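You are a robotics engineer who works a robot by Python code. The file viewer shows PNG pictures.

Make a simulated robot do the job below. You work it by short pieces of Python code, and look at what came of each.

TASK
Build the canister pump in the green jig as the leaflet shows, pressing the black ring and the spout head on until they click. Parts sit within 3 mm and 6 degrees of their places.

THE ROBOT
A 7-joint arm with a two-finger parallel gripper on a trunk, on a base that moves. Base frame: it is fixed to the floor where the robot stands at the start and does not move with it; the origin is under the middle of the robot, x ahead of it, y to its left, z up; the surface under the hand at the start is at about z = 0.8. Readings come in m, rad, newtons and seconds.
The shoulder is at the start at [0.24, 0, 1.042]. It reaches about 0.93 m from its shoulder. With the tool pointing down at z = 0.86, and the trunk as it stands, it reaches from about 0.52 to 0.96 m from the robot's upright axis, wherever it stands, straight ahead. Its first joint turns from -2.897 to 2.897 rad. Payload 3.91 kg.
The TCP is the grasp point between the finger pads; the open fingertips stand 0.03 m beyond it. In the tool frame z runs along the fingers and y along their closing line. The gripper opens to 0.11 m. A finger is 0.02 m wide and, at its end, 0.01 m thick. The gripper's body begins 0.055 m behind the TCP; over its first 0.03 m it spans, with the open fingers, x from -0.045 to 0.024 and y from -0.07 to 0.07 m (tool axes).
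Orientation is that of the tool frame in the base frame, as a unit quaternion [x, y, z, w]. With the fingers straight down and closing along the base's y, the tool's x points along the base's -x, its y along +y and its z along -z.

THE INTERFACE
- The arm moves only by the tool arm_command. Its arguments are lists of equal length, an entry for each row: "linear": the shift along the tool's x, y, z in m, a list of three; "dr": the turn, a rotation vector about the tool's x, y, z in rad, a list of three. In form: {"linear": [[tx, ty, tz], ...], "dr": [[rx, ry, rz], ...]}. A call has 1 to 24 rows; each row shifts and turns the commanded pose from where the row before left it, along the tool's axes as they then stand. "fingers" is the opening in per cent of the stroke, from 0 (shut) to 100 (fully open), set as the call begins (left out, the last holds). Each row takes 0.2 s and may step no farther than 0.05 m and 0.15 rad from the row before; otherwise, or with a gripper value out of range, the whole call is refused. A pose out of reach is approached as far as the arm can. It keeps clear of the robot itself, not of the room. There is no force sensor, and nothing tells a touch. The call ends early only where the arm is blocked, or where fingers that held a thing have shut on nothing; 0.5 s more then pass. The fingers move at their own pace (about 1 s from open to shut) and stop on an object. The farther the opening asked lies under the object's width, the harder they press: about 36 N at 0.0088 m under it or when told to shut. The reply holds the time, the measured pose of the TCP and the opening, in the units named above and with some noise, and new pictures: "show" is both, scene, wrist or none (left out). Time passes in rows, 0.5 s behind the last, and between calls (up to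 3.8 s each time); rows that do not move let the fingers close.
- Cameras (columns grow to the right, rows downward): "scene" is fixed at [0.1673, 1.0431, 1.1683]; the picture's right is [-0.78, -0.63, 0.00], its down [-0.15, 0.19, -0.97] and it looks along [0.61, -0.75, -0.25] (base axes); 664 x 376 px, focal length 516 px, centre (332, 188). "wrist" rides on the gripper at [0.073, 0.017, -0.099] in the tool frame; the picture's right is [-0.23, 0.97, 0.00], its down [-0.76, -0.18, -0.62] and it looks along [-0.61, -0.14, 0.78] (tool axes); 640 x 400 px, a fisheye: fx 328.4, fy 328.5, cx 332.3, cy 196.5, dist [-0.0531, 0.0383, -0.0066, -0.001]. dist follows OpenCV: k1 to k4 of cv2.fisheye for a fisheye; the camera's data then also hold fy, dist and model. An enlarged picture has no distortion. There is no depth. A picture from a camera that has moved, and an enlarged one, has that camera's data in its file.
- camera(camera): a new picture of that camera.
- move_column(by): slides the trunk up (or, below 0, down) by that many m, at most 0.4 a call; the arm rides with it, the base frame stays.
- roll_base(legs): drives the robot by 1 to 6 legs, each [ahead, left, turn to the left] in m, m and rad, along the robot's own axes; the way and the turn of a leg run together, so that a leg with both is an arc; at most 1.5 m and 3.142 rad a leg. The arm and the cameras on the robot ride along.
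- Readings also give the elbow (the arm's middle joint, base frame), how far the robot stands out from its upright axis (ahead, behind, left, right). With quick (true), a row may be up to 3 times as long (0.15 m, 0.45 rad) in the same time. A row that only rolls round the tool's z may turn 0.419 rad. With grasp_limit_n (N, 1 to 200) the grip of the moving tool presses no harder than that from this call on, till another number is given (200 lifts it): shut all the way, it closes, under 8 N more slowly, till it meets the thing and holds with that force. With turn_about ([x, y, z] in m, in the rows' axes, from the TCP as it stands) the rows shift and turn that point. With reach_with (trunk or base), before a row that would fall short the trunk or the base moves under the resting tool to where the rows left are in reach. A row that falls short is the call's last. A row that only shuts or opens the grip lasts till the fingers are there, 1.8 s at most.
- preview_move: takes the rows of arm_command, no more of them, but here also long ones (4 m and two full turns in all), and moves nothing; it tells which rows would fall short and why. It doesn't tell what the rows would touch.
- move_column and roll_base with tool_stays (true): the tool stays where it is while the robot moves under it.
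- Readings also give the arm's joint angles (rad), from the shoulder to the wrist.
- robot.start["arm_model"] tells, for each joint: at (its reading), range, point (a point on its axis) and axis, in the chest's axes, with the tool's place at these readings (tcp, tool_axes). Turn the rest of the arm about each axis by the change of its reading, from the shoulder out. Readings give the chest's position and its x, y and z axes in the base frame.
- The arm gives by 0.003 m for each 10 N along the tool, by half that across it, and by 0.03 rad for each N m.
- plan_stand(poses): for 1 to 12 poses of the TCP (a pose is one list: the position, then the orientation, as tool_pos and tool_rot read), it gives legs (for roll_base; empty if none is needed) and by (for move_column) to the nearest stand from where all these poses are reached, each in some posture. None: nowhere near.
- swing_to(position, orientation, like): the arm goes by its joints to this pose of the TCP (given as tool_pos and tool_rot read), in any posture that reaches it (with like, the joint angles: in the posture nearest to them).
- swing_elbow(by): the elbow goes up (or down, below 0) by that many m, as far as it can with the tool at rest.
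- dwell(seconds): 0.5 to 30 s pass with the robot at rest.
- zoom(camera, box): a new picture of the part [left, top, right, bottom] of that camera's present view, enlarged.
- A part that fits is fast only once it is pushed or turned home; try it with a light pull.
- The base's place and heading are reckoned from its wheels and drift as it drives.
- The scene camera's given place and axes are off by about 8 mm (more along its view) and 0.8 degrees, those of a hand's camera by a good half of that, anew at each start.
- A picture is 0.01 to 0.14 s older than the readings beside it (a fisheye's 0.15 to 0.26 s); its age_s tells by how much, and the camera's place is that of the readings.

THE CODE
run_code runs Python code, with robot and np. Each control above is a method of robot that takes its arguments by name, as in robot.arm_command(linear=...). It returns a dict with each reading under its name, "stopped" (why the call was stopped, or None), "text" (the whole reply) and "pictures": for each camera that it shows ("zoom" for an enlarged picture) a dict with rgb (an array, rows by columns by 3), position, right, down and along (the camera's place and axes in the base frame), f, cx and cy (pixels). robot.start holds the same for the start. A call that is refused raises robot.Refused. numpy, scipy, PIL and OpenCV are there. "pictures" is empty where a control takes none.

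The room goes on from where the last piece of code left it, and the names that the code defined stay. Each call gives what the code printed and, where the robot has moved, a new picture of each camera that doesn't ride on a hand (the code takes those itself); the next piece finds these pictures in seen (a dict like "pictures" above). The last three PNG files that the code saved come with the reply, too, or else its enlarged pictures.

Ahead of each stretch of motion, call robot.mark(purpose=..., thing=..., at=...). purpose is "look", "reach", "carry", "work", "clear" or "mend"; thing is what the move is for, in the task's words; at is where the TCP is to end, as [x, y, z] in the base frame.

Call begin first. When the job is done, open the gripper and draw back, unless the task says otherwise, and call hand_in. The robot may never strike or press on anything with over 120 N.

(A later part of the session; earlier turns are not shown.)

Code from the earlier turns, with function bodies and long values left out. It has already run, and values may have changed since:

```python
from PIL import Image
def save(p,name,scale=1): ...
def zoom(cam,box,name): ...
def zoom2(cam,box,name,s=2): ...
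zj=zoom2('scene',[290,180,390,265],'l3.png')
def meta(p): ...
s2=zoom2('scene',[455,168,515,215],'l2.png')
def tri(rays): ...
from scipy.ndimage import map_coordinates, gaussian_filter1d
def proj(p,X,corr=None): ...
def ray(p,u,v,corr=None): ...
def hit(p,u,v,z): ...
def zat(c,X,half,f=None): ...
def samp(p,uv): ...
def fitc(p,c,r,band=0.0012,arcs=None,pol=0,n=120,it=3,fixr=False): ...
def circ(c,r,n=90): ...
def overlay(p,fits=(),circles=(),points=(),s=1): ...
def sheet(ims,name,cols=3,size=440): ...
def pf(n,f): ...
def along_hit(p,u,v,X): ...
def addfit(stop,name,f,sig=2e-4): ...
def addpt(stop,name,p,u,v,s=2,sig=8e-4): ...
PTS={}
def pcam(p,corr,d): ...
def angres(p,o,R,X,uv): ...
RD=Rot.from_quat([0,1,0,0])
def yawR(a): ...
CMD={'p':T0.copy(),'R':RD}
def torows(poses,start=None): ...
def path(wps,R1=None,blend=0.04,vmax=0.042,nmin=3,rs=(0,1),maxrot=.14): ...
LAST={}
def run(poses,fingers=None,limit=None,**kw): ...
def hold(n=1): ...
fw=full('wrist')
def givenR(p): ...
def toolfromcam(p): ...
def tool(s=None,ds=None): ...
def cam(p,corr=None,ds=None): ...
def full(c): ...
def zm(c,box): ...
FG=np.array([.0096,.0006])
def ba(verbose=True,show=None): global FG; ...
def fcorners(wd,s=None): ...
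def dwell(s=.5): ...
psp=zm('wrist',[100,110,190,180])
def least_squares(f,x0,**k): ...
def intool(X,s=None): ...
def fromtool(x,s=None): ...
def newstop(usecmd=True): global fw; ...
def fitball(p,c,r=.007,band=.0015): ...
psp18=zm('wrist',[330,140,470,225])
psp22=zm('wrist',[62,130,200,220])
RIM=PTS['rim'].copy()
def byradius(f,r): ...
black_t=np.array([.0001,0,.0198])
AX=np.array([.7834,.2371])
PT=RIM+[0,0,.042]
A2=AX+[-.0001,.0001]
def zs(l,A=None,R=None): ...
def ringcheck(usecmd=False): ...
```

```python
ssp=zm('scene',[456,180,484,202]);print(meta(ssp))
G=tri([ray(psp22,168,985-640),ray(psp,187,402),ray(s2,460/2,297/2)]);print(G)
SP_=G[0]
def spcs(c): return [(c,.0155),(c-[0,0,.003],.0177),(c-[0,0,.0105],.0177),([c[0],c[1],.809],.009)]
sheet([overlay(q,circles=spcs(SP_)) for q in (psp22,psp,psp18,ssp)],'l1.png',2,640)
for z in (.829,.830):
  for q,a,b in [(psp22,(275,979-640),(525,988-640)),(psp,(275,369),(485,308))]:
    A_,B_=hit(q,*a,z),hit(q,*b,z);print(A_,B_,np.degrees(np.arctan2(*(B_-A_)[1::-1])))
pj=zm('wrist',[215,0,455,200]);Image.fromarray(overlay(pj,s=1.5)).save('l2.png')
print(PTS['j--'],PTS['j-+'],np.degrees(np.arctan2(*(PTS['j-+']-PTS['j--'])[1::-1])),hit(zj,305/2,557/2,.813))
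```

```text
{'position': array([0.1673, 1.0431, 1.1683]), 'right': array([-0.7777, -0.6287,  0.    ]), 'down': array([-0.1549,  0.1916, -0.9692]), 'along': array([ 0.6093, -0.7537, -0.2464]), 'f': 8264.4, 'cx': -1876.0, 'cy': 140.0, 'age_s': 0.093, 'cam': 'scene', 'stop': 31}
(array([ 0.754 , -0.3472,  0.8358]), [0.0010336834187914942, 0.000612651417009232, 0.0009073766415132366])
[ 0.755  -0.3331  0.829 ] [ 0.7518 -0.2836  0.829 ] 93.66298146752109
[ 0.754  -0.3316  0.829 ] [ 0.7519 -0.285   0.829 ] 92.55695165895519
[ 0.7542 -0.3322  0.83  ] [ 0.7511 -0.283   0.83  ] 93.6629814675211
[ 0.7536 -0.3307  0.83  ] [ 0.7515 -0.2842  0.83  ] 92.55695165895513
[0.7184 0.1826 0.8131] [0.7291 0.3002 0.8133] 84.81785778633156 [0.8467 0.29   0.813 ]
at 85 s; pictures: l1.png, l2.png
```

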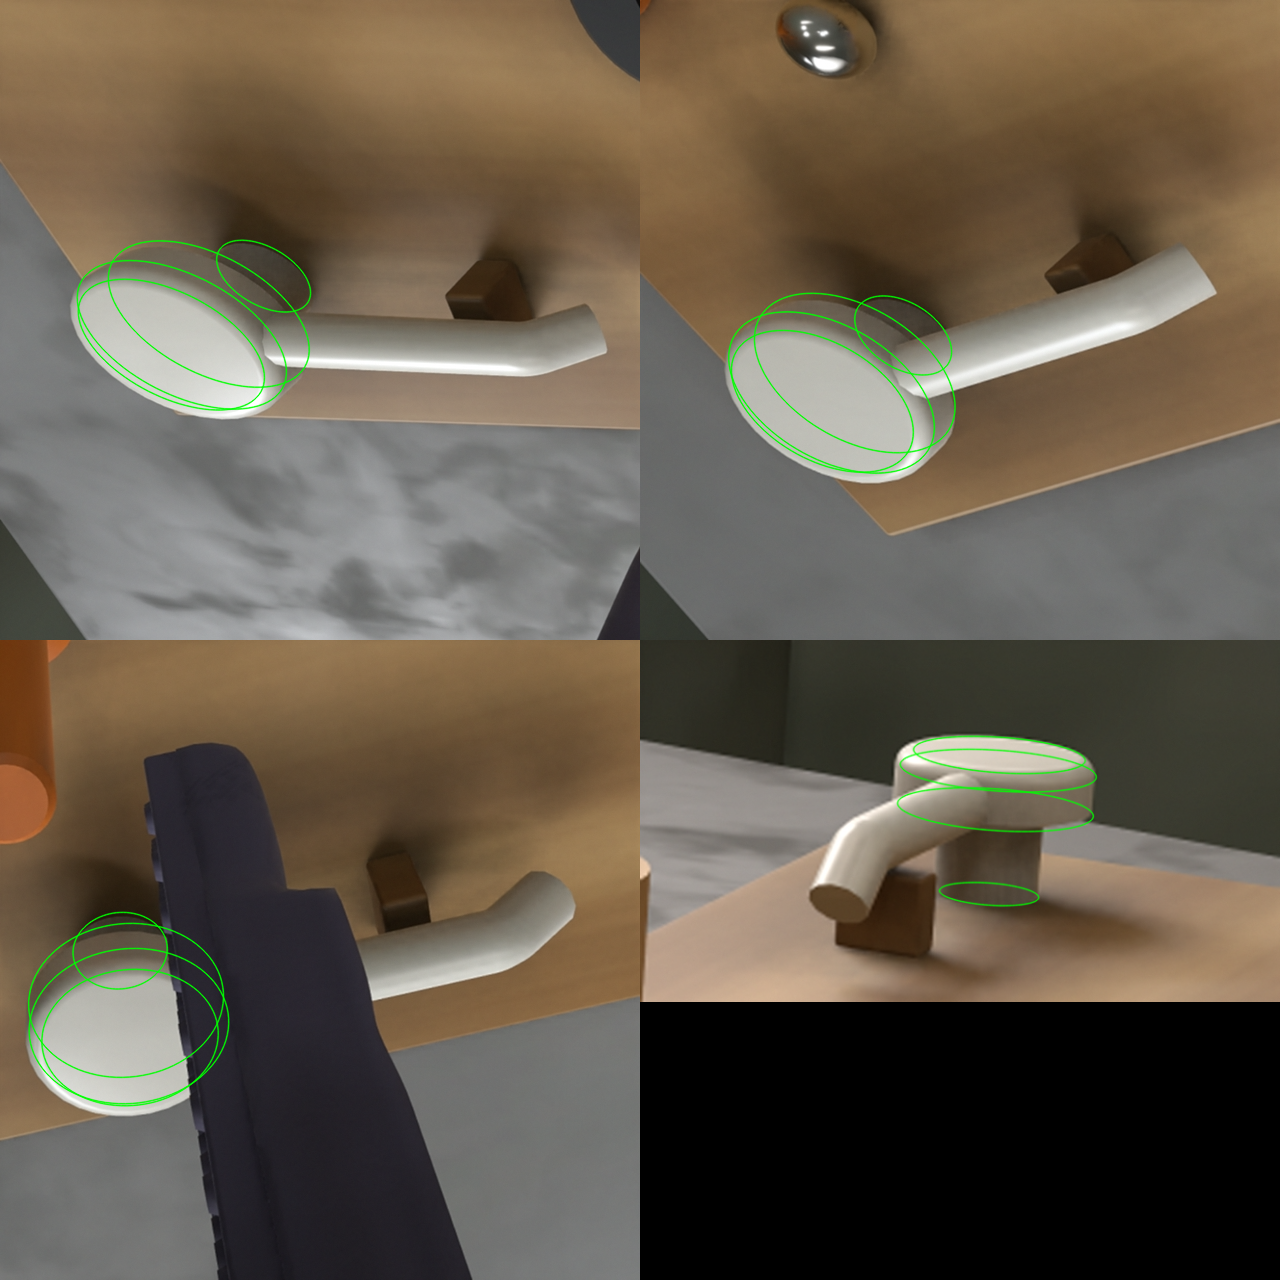

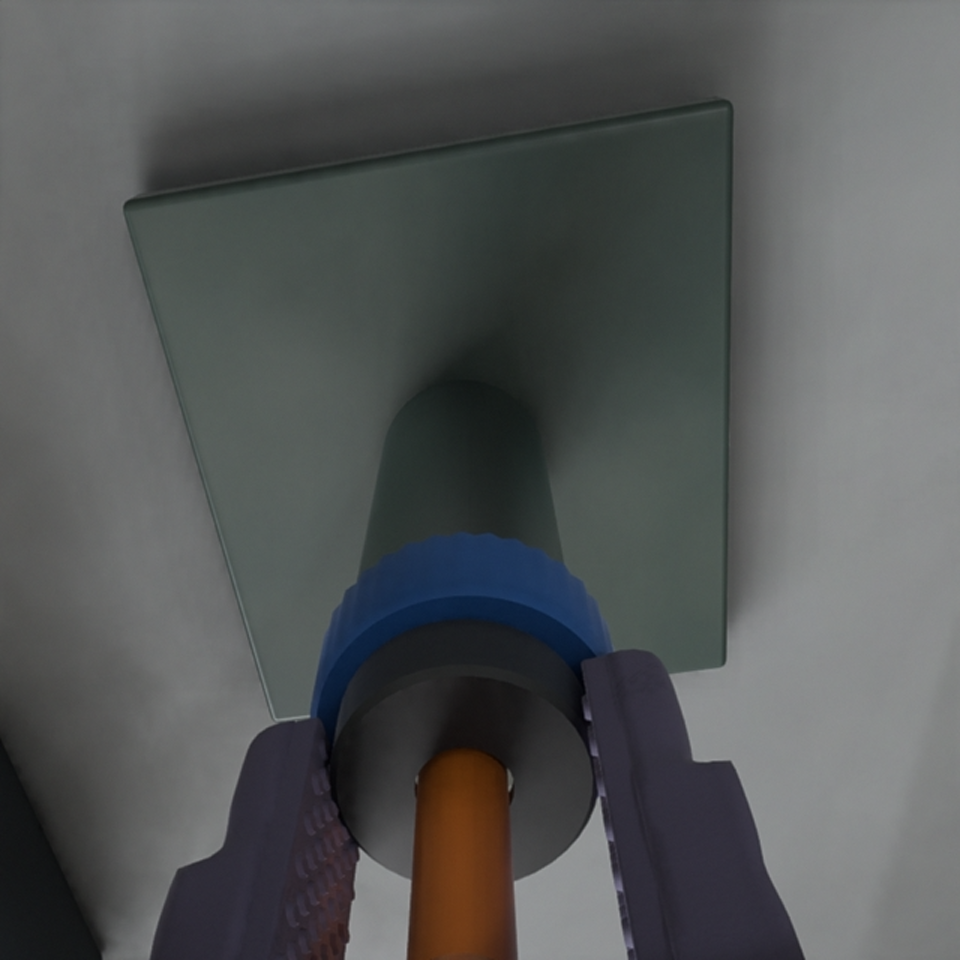

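```python
SP_=np.array([.7549,-.3473,.8358])
for yaw in (93.2,-86.8,65):
    Rg=yawR(np.radians(yaw));Rp=yawR(np.radians(yaw-8.4))
    ps=[(CMD['p']+[0,0,.08],RD),(SP_+[0,0,.13],Rg),(SP_+[0,0,.016],Rg),(SP_+[0,0,.15],Rg),(np.array([.783,.237,1.06]),Rp),(np.array([.783,.237,.99]),Rp)]
    L,D=torows(ps);print(yaw,robot.preview_move(linear=L,dr=D)['text'])
print(LAST['text'])
```

```text
93.2 every row is in reach
-86.8 would fall short: row 2, 3, 4, 5, 6 (row 2: joint 6, 7 at its end (1 is at the shoulder); short by 0.235 m and 0.611 rad; another posture of the arm reaches the last pose; with reach_with the robot looks for a place from which the rows are in reach)
65 every row is in reach
time: 84.7
tool_pos: [0.784, 0.2364, 0.9629]
tool_rot: [-0.001, 1.0, -0.001, 0.0]
gripper_width: 0.0345
joint angles: [-1.094, 1.716, 1.417, 1.349, 1.459, 1.751, 2.864]
elbow: [0.4337, 0.3002, 1.1004]
joints allow a turn about the tool's z of: [0.0, -5.934]
trunk travel left (down, up): [-0.557, 0.126]
robot x, y, heading: [-0.001, 0.0043, 0.005]
stands out: [0.829, 0.34, 0.364, 0.34]
chest position: [0.1388, 0.0003, 1.0423]
chest axes: [[1.0, 0.0, -0.0001], [0.0, 1.0, 0.0], [0.0001, 0.0, 1.0]]
at 85 s; pictures: scene
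```

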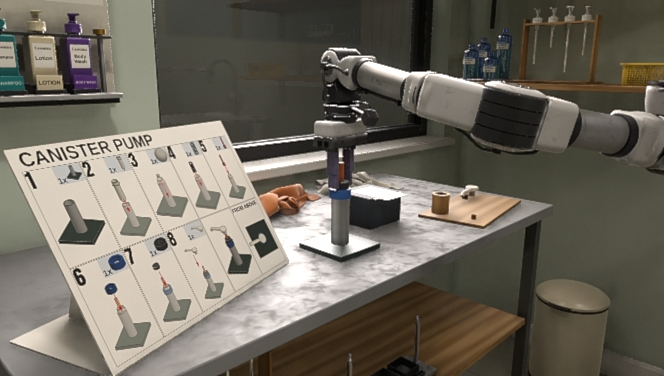

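```python
robot.mark(purpose='work',thing='black ring',at=[A2[0],A2[1],.959])
run(zs([.9615,.9595,.9587]))
c=CMD['p'].copy()
robot.mark(purpose='clear',thing='black ring',at=(c+[0,0,.065]).tolist())
run(hold(1),fingers=47)
RG=yawR(np.radians(93.2));tg=SP_+[.0003,.0005,.052]
robot.mark(purpose='reach',thing='spout head',at=(SP_+[0,0,.016]).tolist())
ps=path([c+[0,0,.088],tg+[0,0,.075],tg],R1=RG,blend=[(.03,.07),(.08,.05)],rs=(.1,.9),vmax=.044)
ps=(ps+[ps[-1]]*2)[:24]
L,D=torows(ps);print(len(ps),robot.preview_move(linear=L,dr=D)['text'])
run(ps)
if np.linalg.norm(ps[-1][0]-ps[-3][0])>0: dwell()
st=newstop();save(fw,'l1.png',2)
sj=zat('scene',RIM+[0,0,.005],22);Image.fromarray(overlay(sj,circles=[(RIM+[0,0,.0032],.0165),(PT,.0051)],s=2)).save('l2.png');sj32=sj
pw=zat('wrist',SP_+[0,.02,0],80,fw);ss=zat('scene',SP_+[0,0,.01],16)
sheet([overlay(pw,circles=spcs(SP_)),overlay(ss,circles=spcs(SP_),points=fcorners(.0517))],'l3.png',2,664)
```

```text
rows 3 t 85.5 pos [0.7836, 0.2363, 0.9587] err mm [ 0.3 -0.9  0. ] rot err mrad [-2.  0.  2.] w 0.0345 stopped None
rows 1 t 86.2 pos [0.7836, 0.2364, 0.9588] err mm [ 0.3 -0.8  0.1] rot err mrad [-2.  0.  2.] w 0.0511 stopped None
22 every row is in reach
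rows 22 t 90.7 pos [0.7566, -0.346, 0.8899] err mm [1.4 0.8 2.1] rot err mrad [-4.3  1.3  0.7] w 0.0511 stopped None
stop 32 cam-derived err [-0.45 -0.08 -0.02] rot [-5.43  1.69  1.09]
at 91 s; pictures: scene, l1.png, l2.png, l3.png
```

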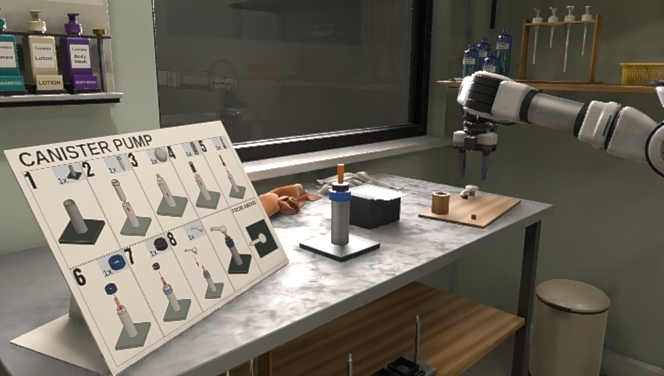

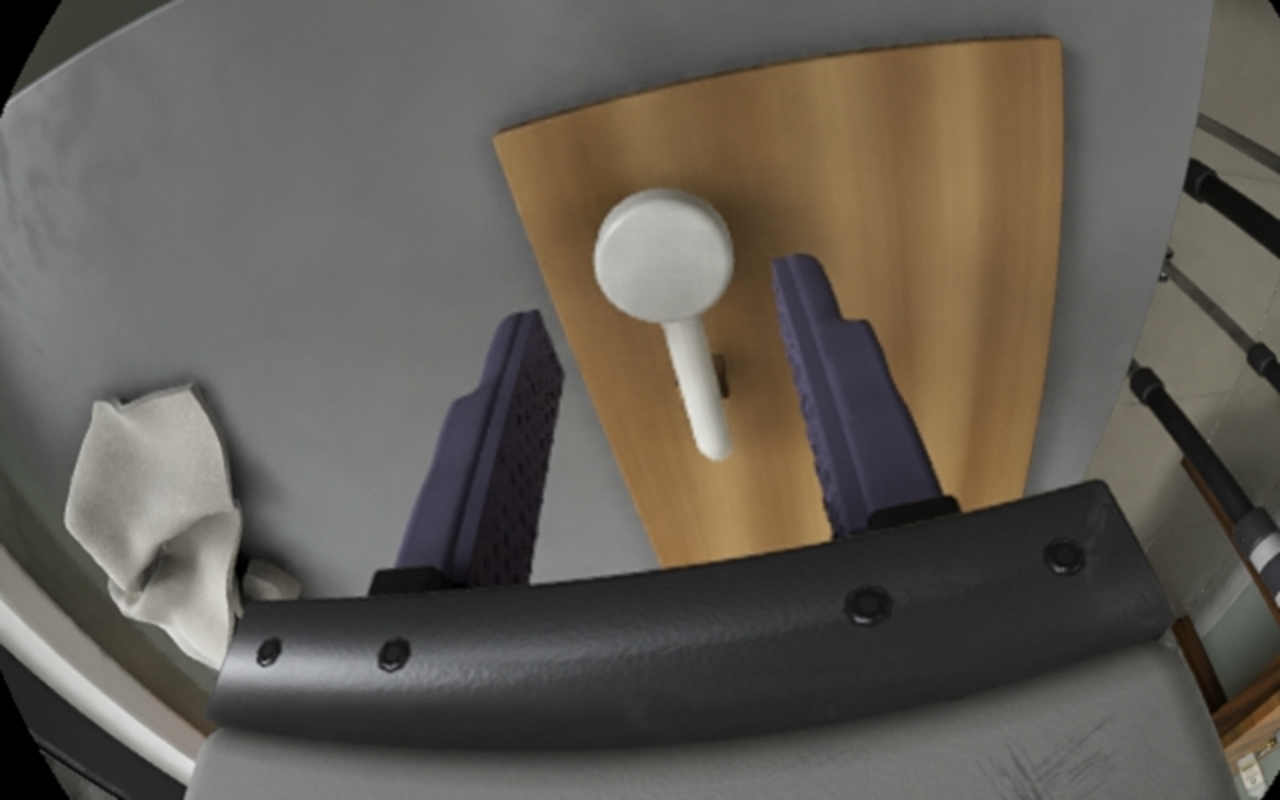

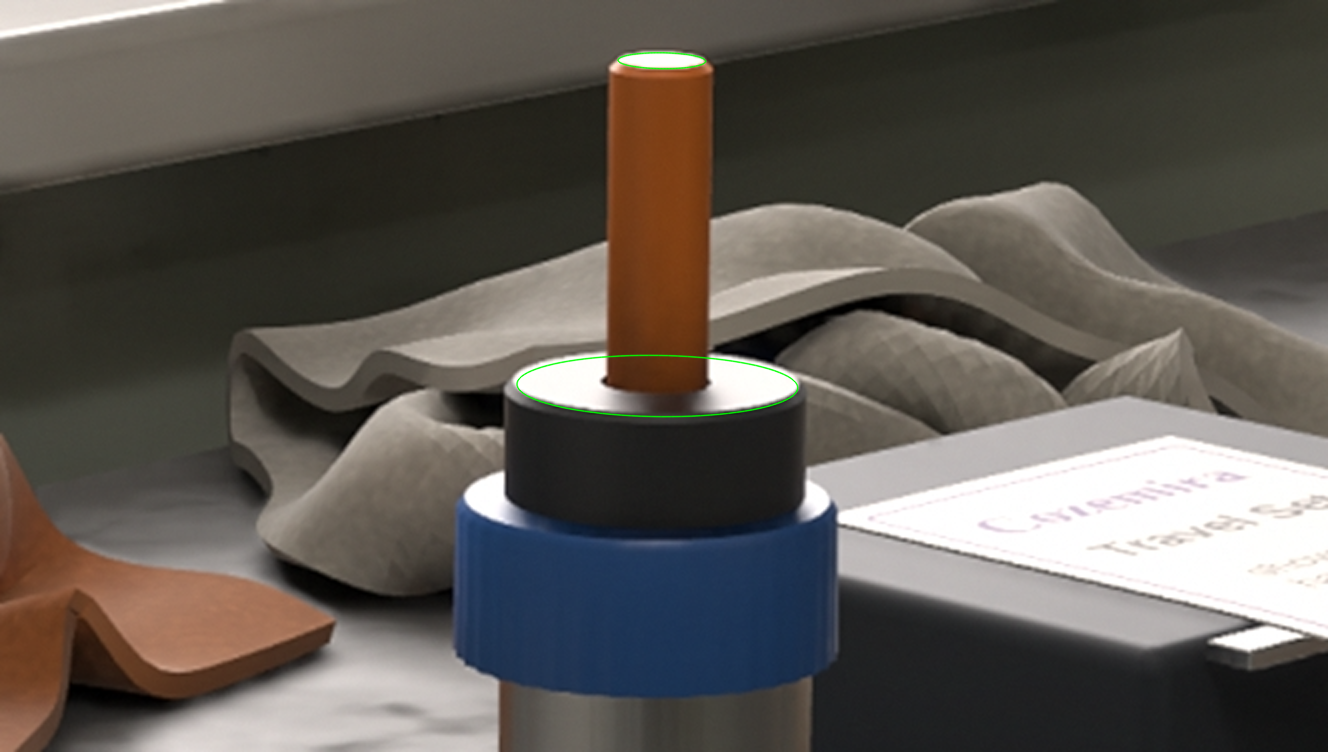

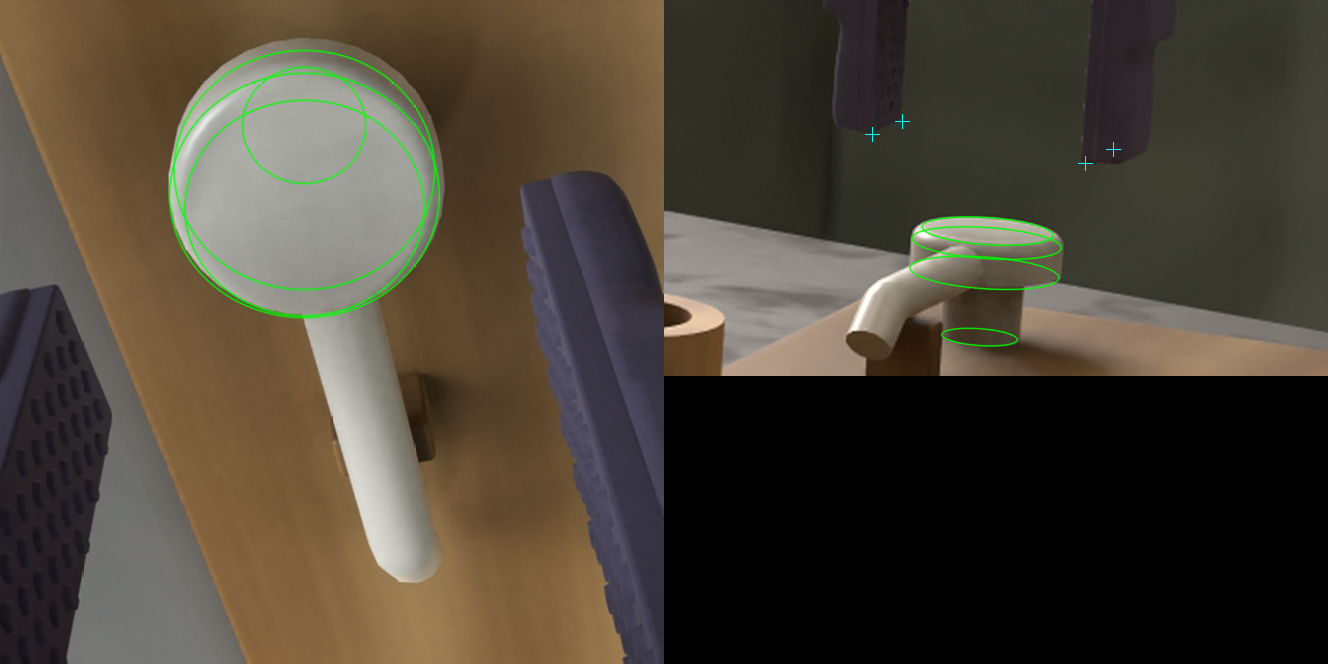

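```python
ph=zat('wrist',SP_-[0,0,.005],45,fw)
o,_=cam(ph);az=np.degrees(np.arctan2(*(o-SP_)[1::-1]));print(az)
fn=fitc(ph,SP_+[0,-.001,-.0102],.018,band=.0008,arcs=[(az-70,az+70)]);pf('near',fn)
ff=fitc(ph,SP_+[0,-.001,-.002],.0178,band=.0008,arcs=[(az+90,az+160),(az+215,az+270)]);pf('far',ff)
def spoutdir(p,c,az0,z):
    d=np.array([np.cos(az0),np.sin(az0),0]);n=np.array([-d[1],d[0],0]);t=np.linspace(-.009,.009,181);M=[]
    for s in np.linspace(.023,.058,15):
        X=np.array([c[0],c[1],z])+d*s+n*t[:,None];I=samp(p,proj(p,X))[:,2];g=gaussian_filter1d(I,2,order=1,mode='nearest')
        a,b=t[:60][g[:60].argmax()],t[120:][g[120:].argmin()];M.append((s,(a+b)/2,b-a))
    M=np.array(M);k=np.polyfit(M[:,0],M[:,1],1);return np.degrees(az0+np.arctan(k[0])),k[1],np.median(M[:,2]),np.std(M[:,1]-np.polyval(k,M[:,0]))
print(spoutdir(pw,fn['c'],np.radians(93.2),.829))
q1=zm('wrist',[228,48,268,88]);q2=zm('wrist',[510,0,550,40])
sheet([overlay(ph,[fn,ff]),overlay(q1,points=[hit(psp,248,535,.8085)]),overlay(q2,points=[PTS['b--']])],'l1.png',2,640)
Image.fromarray(overlay(ss,points=fcorners(.0517),s=2)).save('l2.png')
```

```text
-100.00882864438847
near [ 0.7544 -0.3487  0.8256] D=35.91 inl 1.00 med 0.020
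far [ 0.7544 -0.3486  0.8338] D=35.64 inl 1.00 med 0.028
(np.float64(93.6338026126881), np.float64(-4.997619047618955e-05), np.float64(0.011099999999999999), np.float64(1.635421405816608e-05))
at 91 s; pictures: l1.png, l2.png
```

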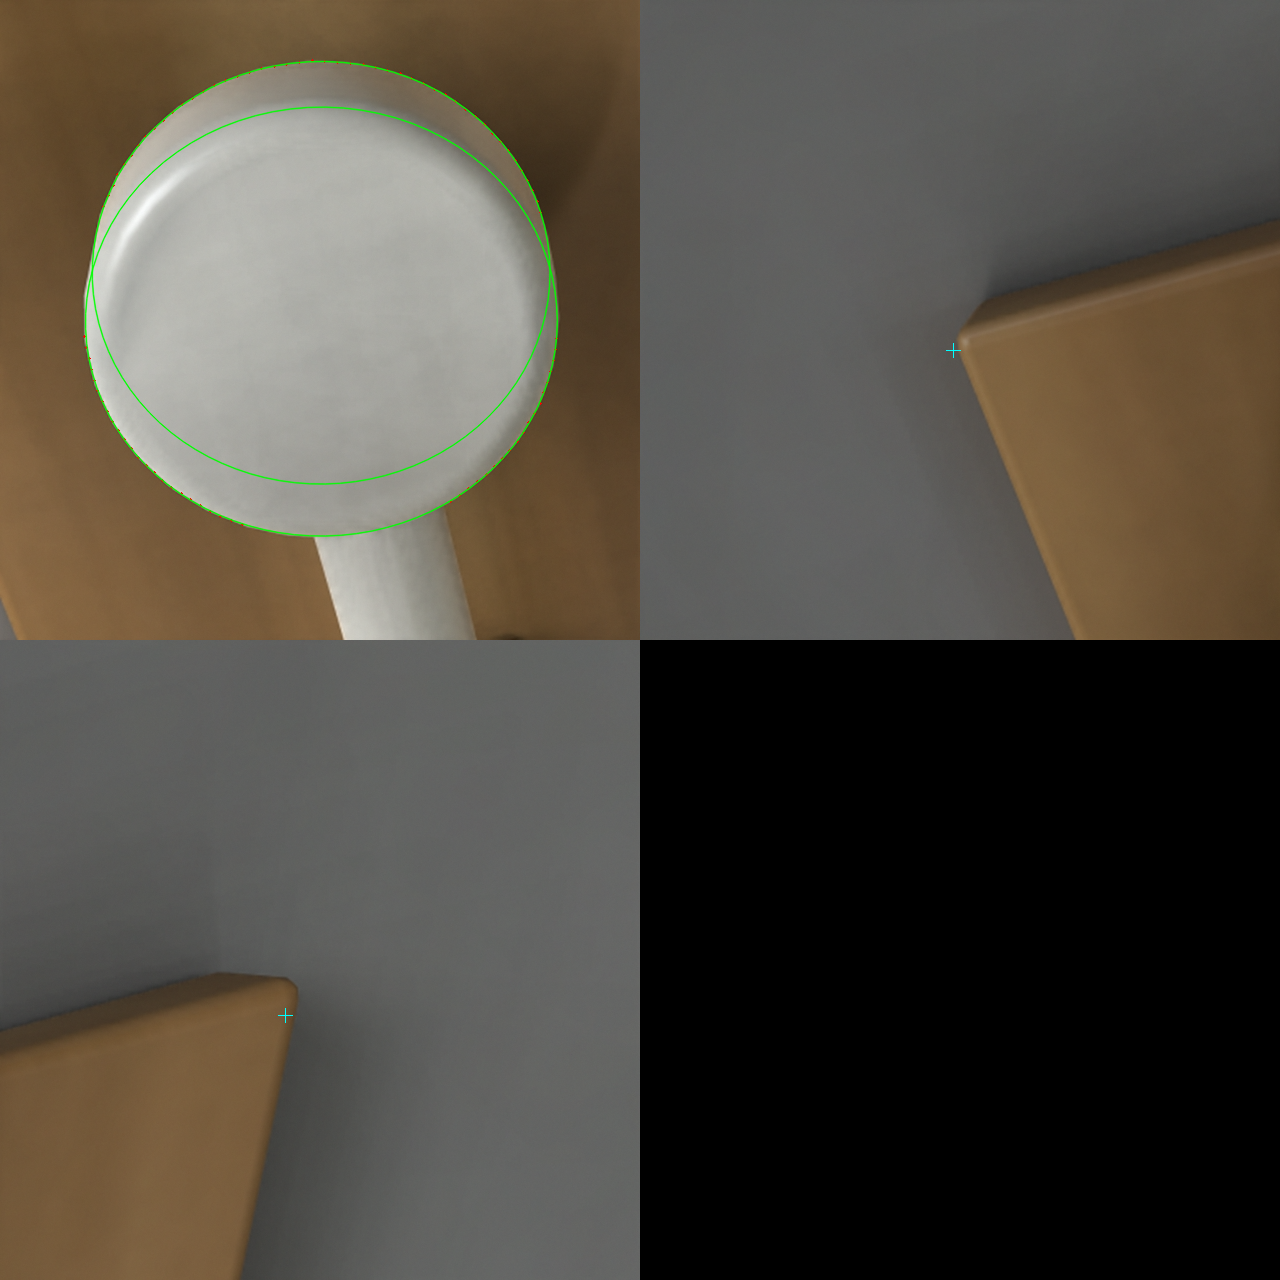

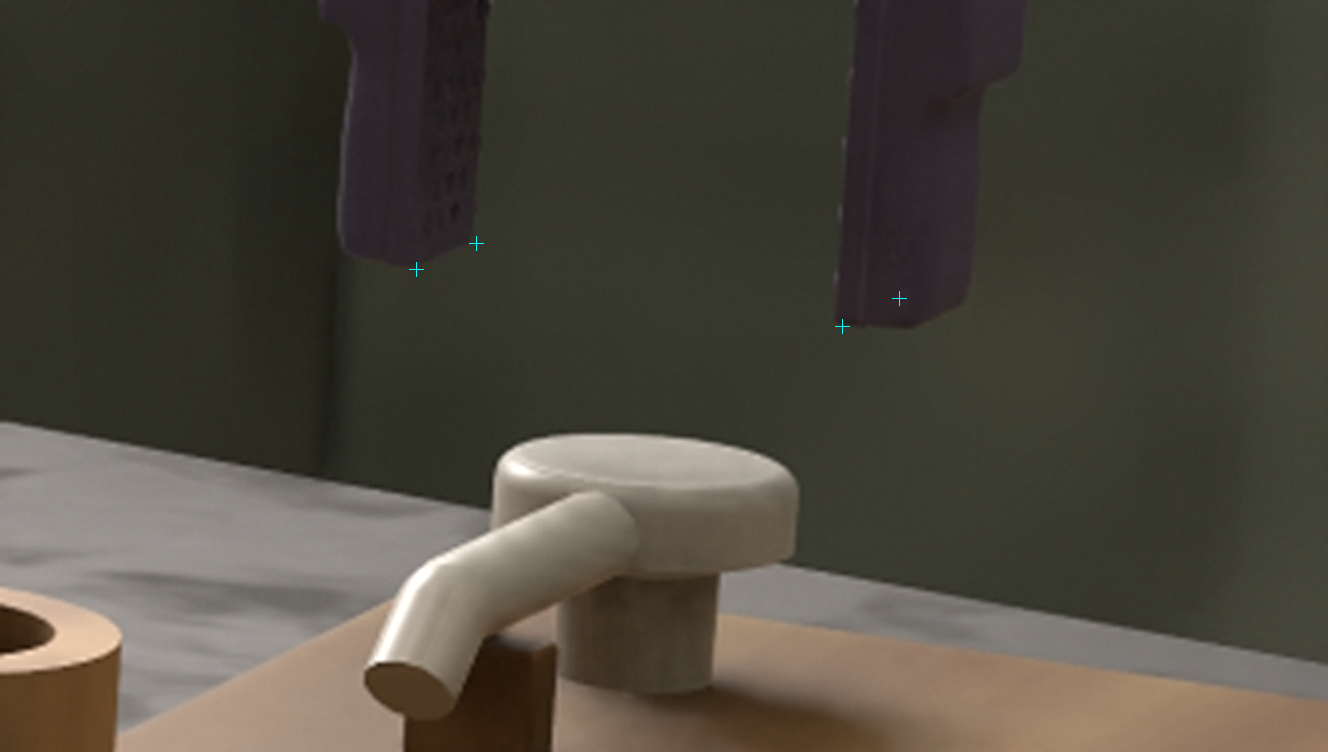

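```python
SP_=np.array([.7544,-.3484,.8358])
off=fromtool([0,0,.022])+[0,0,.022]-CMD['p'];print(off)
tg=SP_+[0,0,.016]-off
robot.mark(purpose='reach',thing='spout head',at=tg.tolist())
run(path([tg],vmax=.013),fingers=42)
r=run(hold(1),fingers=0,limit=200)
st=newstop()
def headfit(c):
    ph=zat('wrist',c-[0,0,.005],65,fw);o,_=cam(ph);az=np.degrees(np.arctan2(*(o-c)[1::-1]))
    fn=fitc(ph,c+[0,0,-.0102],.018,band=.0012,arcs=[(az-55,az+55)]);pf('near',fn)
    ff=fitc(ph,c+[0,0,-.002],.0178,band=.0012,arcs=[(az+115,az+160),(az+215,az+245)]);pf('far',ff)
    print(intool(fn['c']),intool(ff['c']));return ph,fn,ff
ph,fn,ff=headfit(SP_);ph33=ph
sheet([overlay(ph,[fn,ff]),overlay(zat('scene',SP_+[0,0,.0],14),points=fcorners(r['gripper_width']))],'l1.png',2,664)
```

```text
[-0.     -0.0003  0.0003]
rows 4 t 92.0 pos [0.7557, -0.3485, 0.8518] err mm [ 1.3  -0.39  0.29] rot err mrad [-4.2 -1.5  0.7] w 0.0463 stopped None
rows 1 t 92.9 pos [0.7558, -0.3487, 0.8517] err mm [ 1.4  -0.59  0.19] rot err mrad [-4.2 -1.5  0.7] w 0.0338 stopped None
stop 33 cam-derived err [-0.2  -0.43  0.83] rot [-4.99 -0.65  0.88]
near [ 0.7543 -0.3482  0.8256] D=35.69 inl 0.97 med 0.022
far [ 0.7544 -0.3473  0.8338] D=34.79 inl 0.96 med 0.023
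[-0.0005  0.0002  0.0261] [-0.0014 -0.      0.0179]
at 93 s; pictures: scene, l1.png
```

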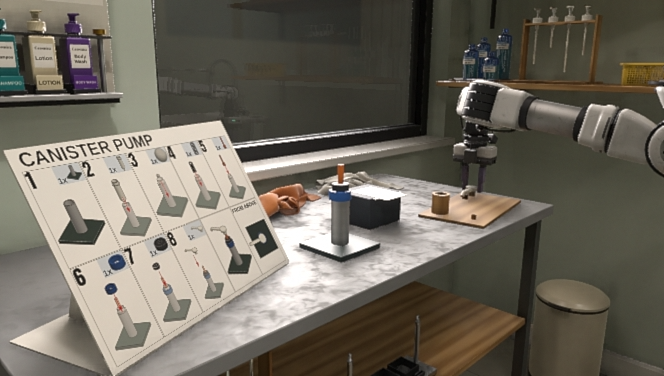

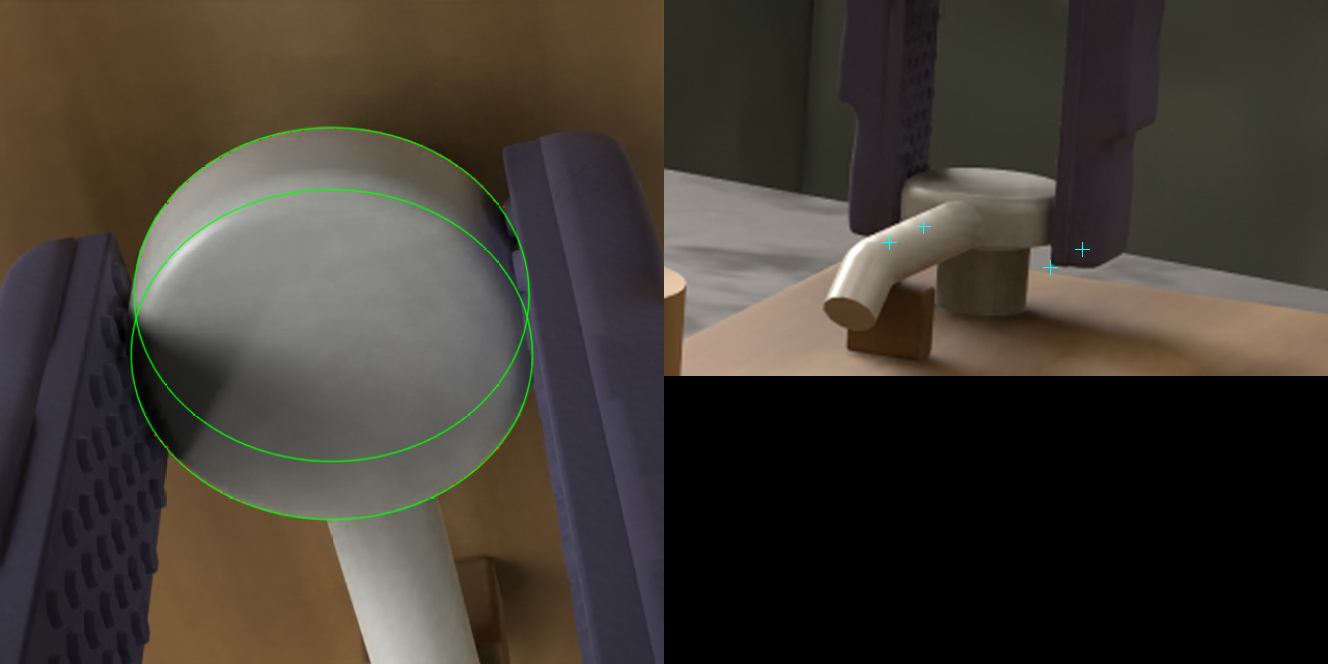

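```python
head_t=np.array([-.0004,.0001,.016]);RP=yawR(np.radians(84.4))
c=CMD['p'].copy();tg=np.array([.7832,.2367,1.0255])
robot.mark(purpose='carry',thing='spout head',at=[tg[0],tg[1],1.008])
ps=path([[c[0],c[1],1.0],[tg[0],tg[1],1.065],tg],R1=RP,blend=[(.08,.1),(.07,.026)],rs=(.15,.85),vmax=.042)
ps=ps+[ps[-1]]*3
print(len(ps),[np.round(p[0],3) for p in ps[-9:]])
run(ps)
st=newstop()
def hcs(): return [(fromtool(head_t+[0,0,.0102]),.018),(fromtool(head_t+[0,0,.0268]),.0093)]
pw=zat('wrist',PT-[0,0,.005],85,fw);sj=zat('scene',PT+[0,0,.005],22)
cs=hcs()+[(PT,.0051),(RIM+[0,0,.0032],.0168),(RIM+[0,0,.0032],.00655)]
Image.fromarray(overlay(pw,circles=cs,s=1.5)).save('l1.png');Image.fromarray(overlay(sj,circles=cs,points=fcorners(.0338),s=2)).save('l2.png')
ph,fn,ff=headfit(fromtool(head_t))
```

```text
24 [array([0.777, 0.117, 1.052]), array([0.779, 0.157, 1.056]), array([0.781, 0.196, 1.059]), array([0.783, 0.229, 1.053]), array([0.783, 0.237, 1.033]), array([0.783, 0.237, 1.026]), array([0.783, 0.237, 1.026]), array([0.783, 0.237, 1.026]), array([0.783, 0.237, 1.026])]
rows 24 t 97.8 pos [0.7842, 0.236, 1.0247] err mm [ 1.  -0.7 -0.8] rot err mrad [ 3.   2.7 -1.3] w 0.0337 stopped None
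stop 34 cam-derived err [-0.31 -1.09 -0.91] rot [-0.66  2.69 -0.19]
near [0.783  0.2366 0.999 ] D=35.59 inl 1.00 med 0.020
far [0.7833 0.2374 1.0072] D=34.96 inl 0.88 med 0.026
[-0.0005  0.0002  0.0262] [-0.0013  0.      0.018 ]
at 98 s; pictures: scene, l1.png, l2.png
```

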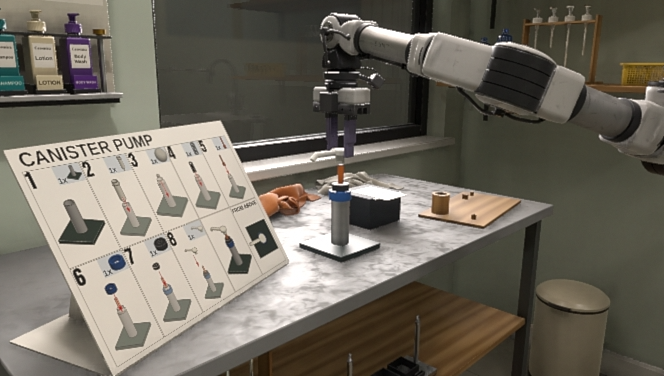

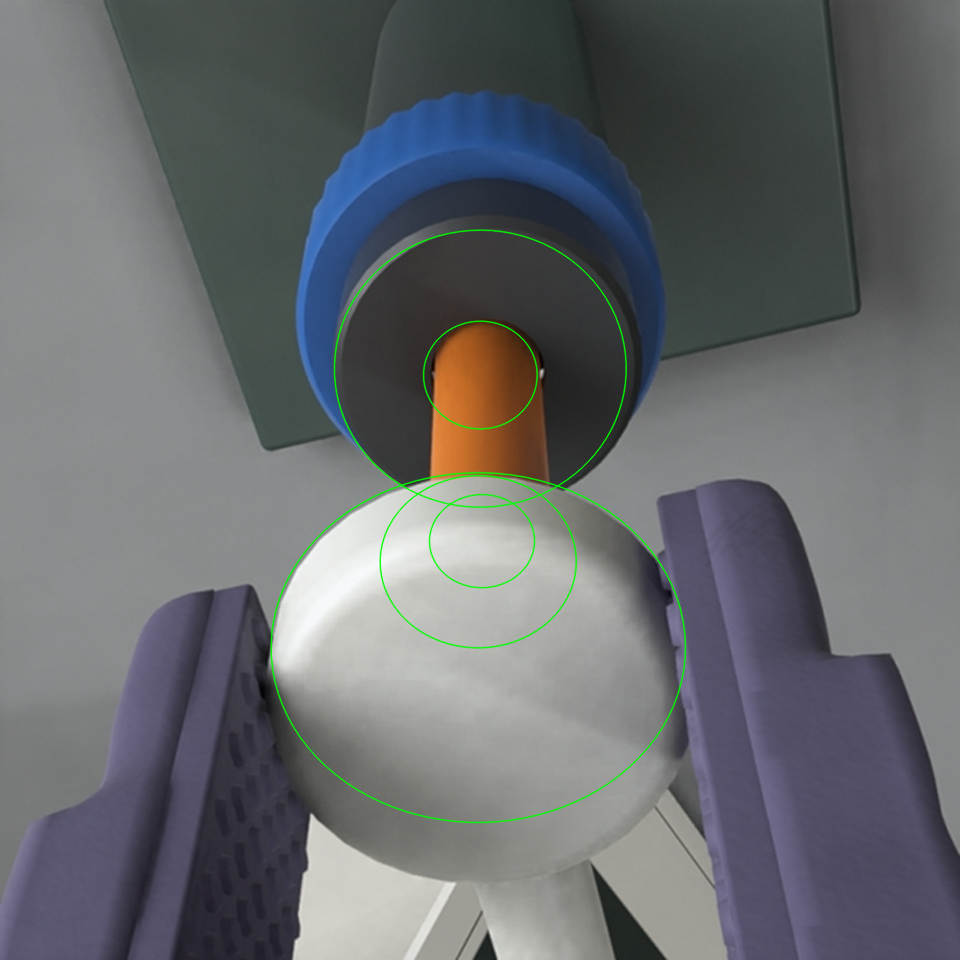

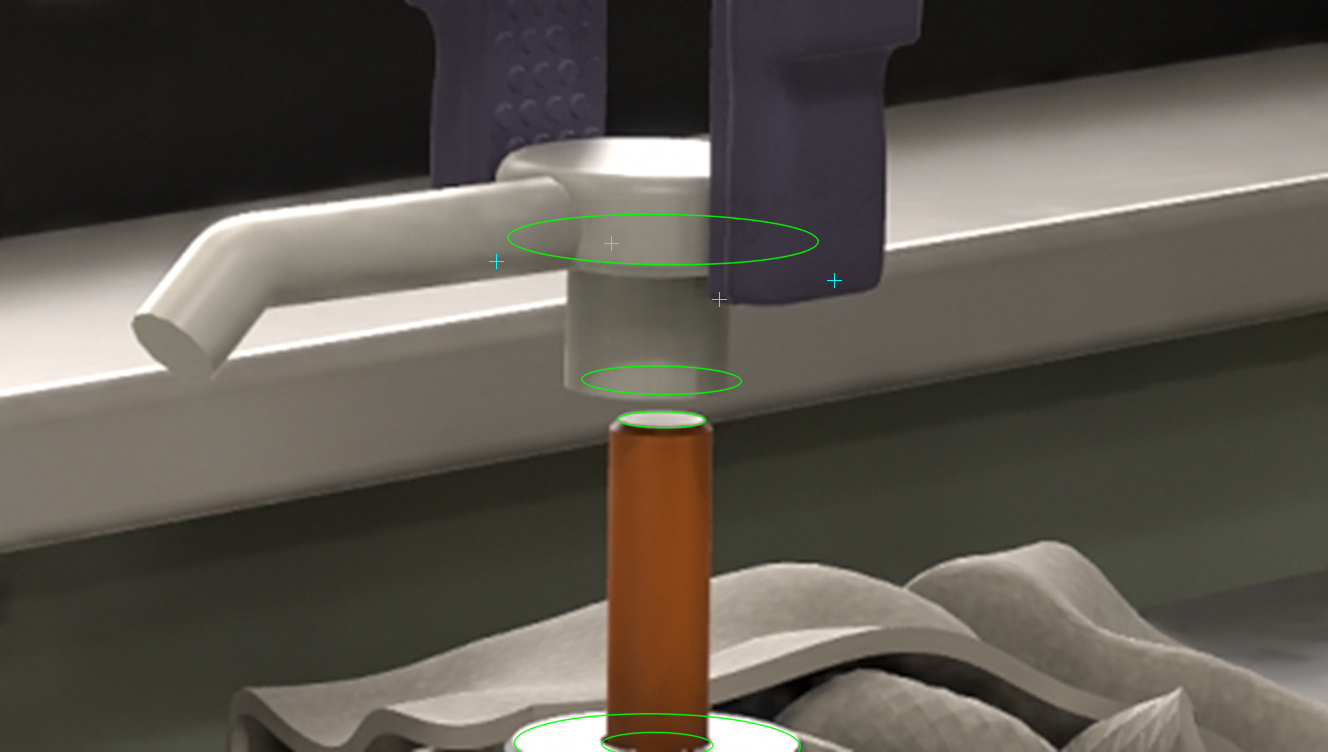

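```python
dwell();st=newstop()
def headlook():
    pw=zat('wrist',PT-[0,0,.005],60,fw);sj=zat('scene',PT+[0,0,.006],12)
    cs=hcs()+[(PT,.0051),(RIM+[0,0,.0032],.0168),(RIM+[0,0,.0032],.00655)]
    Image.fromarray(overlay(pw,circles=cs,s=1.5)).save('l1.png');Image.fromarray(overlay(sj,circles=[(PT,.0051)],points=[PT+[0,0,z] for z in (.005,.015,.025)],s=2)).save('l2.png')
    print('scene px/mm',sj['f']*2/np.linalg.norm(PT-cam(sj)[0])/1e3)
    return pw,sj
pw,sj=headlook()
```

```text
t 98.3 err mm [ 1.  -0.9 -0.6] w 0.0337
stop 35 cam-derived err [-0.29 -1.17 -0.69] rot [-0.43  2.52 -0.3 ]
scene px/mm 15.710149263025897
at 98 s; pictures: scene, l1.png, l2.png
```

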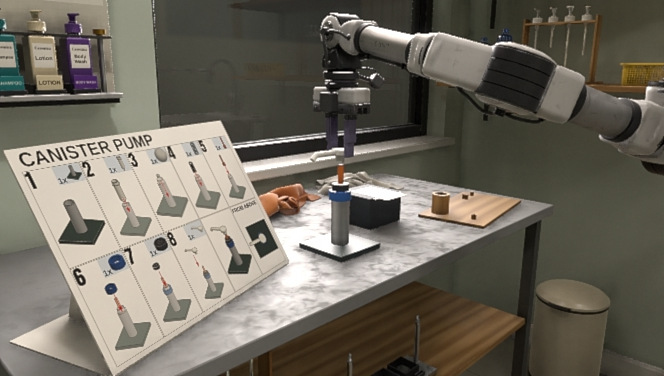

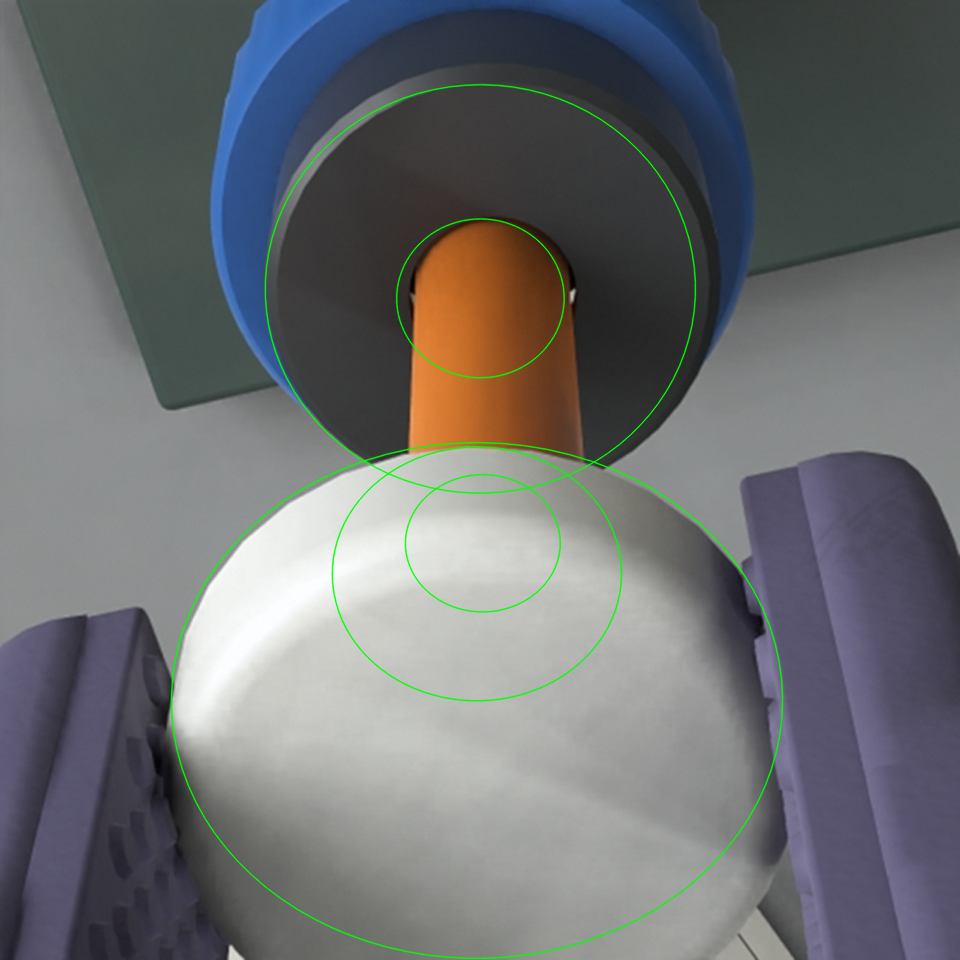

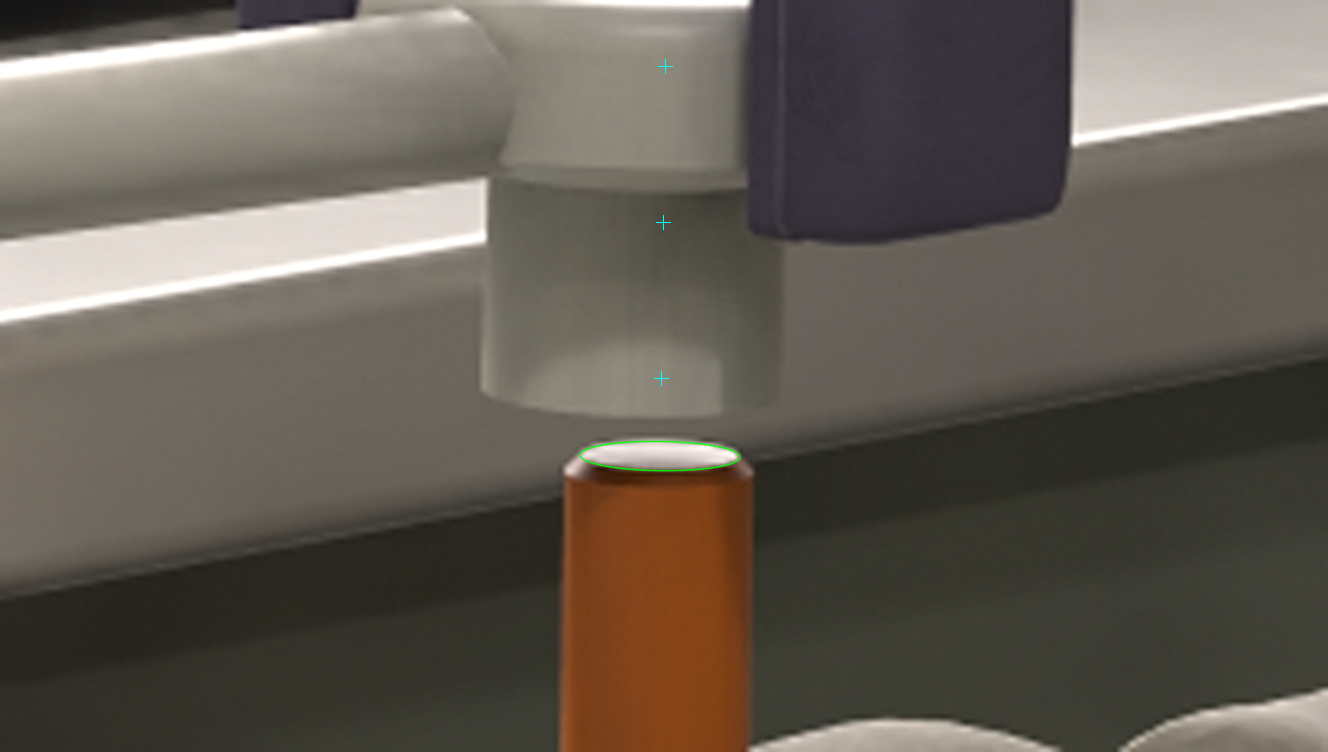

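```python
A2=CMD['p'][:2]+[-.00165,-.0008]
run(zs([1.0238,1.0232,1.0232,1.0232]))
st=newstop();pw,sj=headlook()
```

```text
rows 4 t 99.2 pos [0.7815, 0.2357, 1.0233] err mm [-0.05 -0.2   0.1 ] rot err mrad [ 3.   2.7 -1.3] w 0.0337 stopped None
stop 36 cam-derived err [-0.36 -1.39 -0.19] rot [ 0.67  1.58 -1.5 ]
scene px/mm 15.710149263025897
at 99 s; pictures: scene, l1.png, l2.png
```

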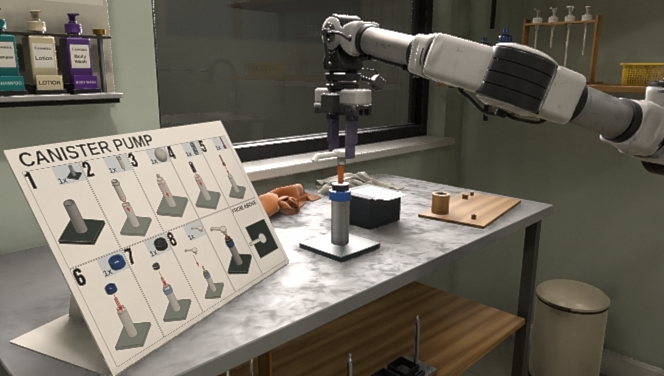

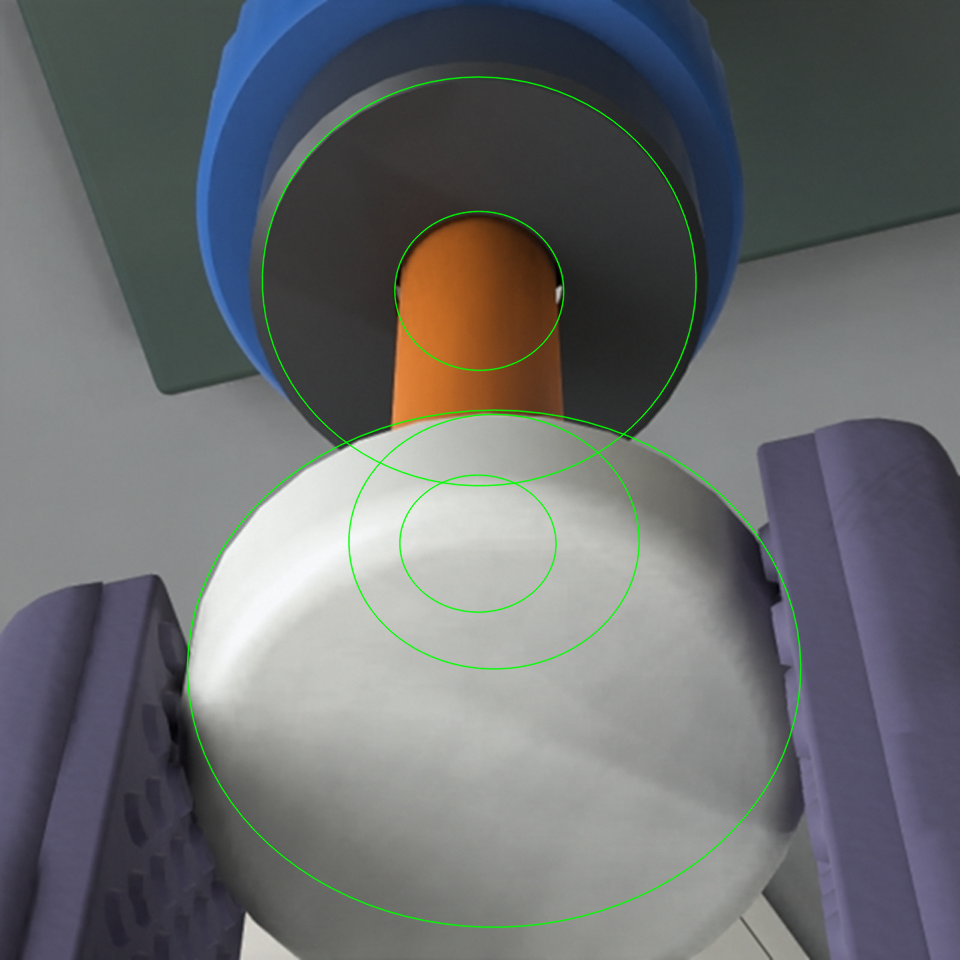

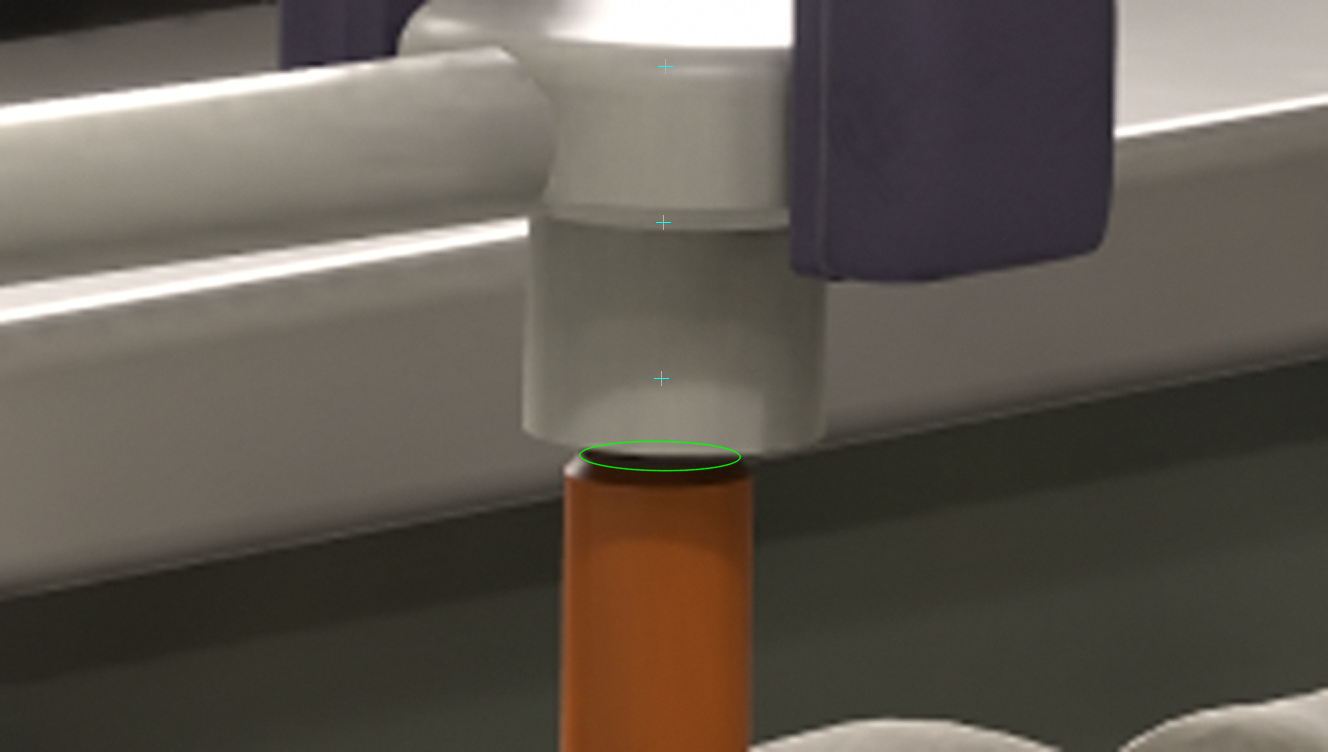

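```python
A2=A2+[.00085,.0001]
run(zs([1.0226,1.0212,1.0195,1.018,1.018,1.018]))
st=newstop();pw,sj=headlook()
```

```text
rows 6 t 100.5 pos [0.783, 0.2367, 1.0184] err mm [0.6 0.7 0.4] rot err mrad [ 3.   2.7 -1.3] w 0.0337 stopped None
stop 37 cam-derived err [-2.14 -1.08  0.9 ] rot [ 1.45 -0.06 -0.2 ]
scene px/mm 15.710149263025897
at 101 s; pictures: scene, l1.png, l2.png
```

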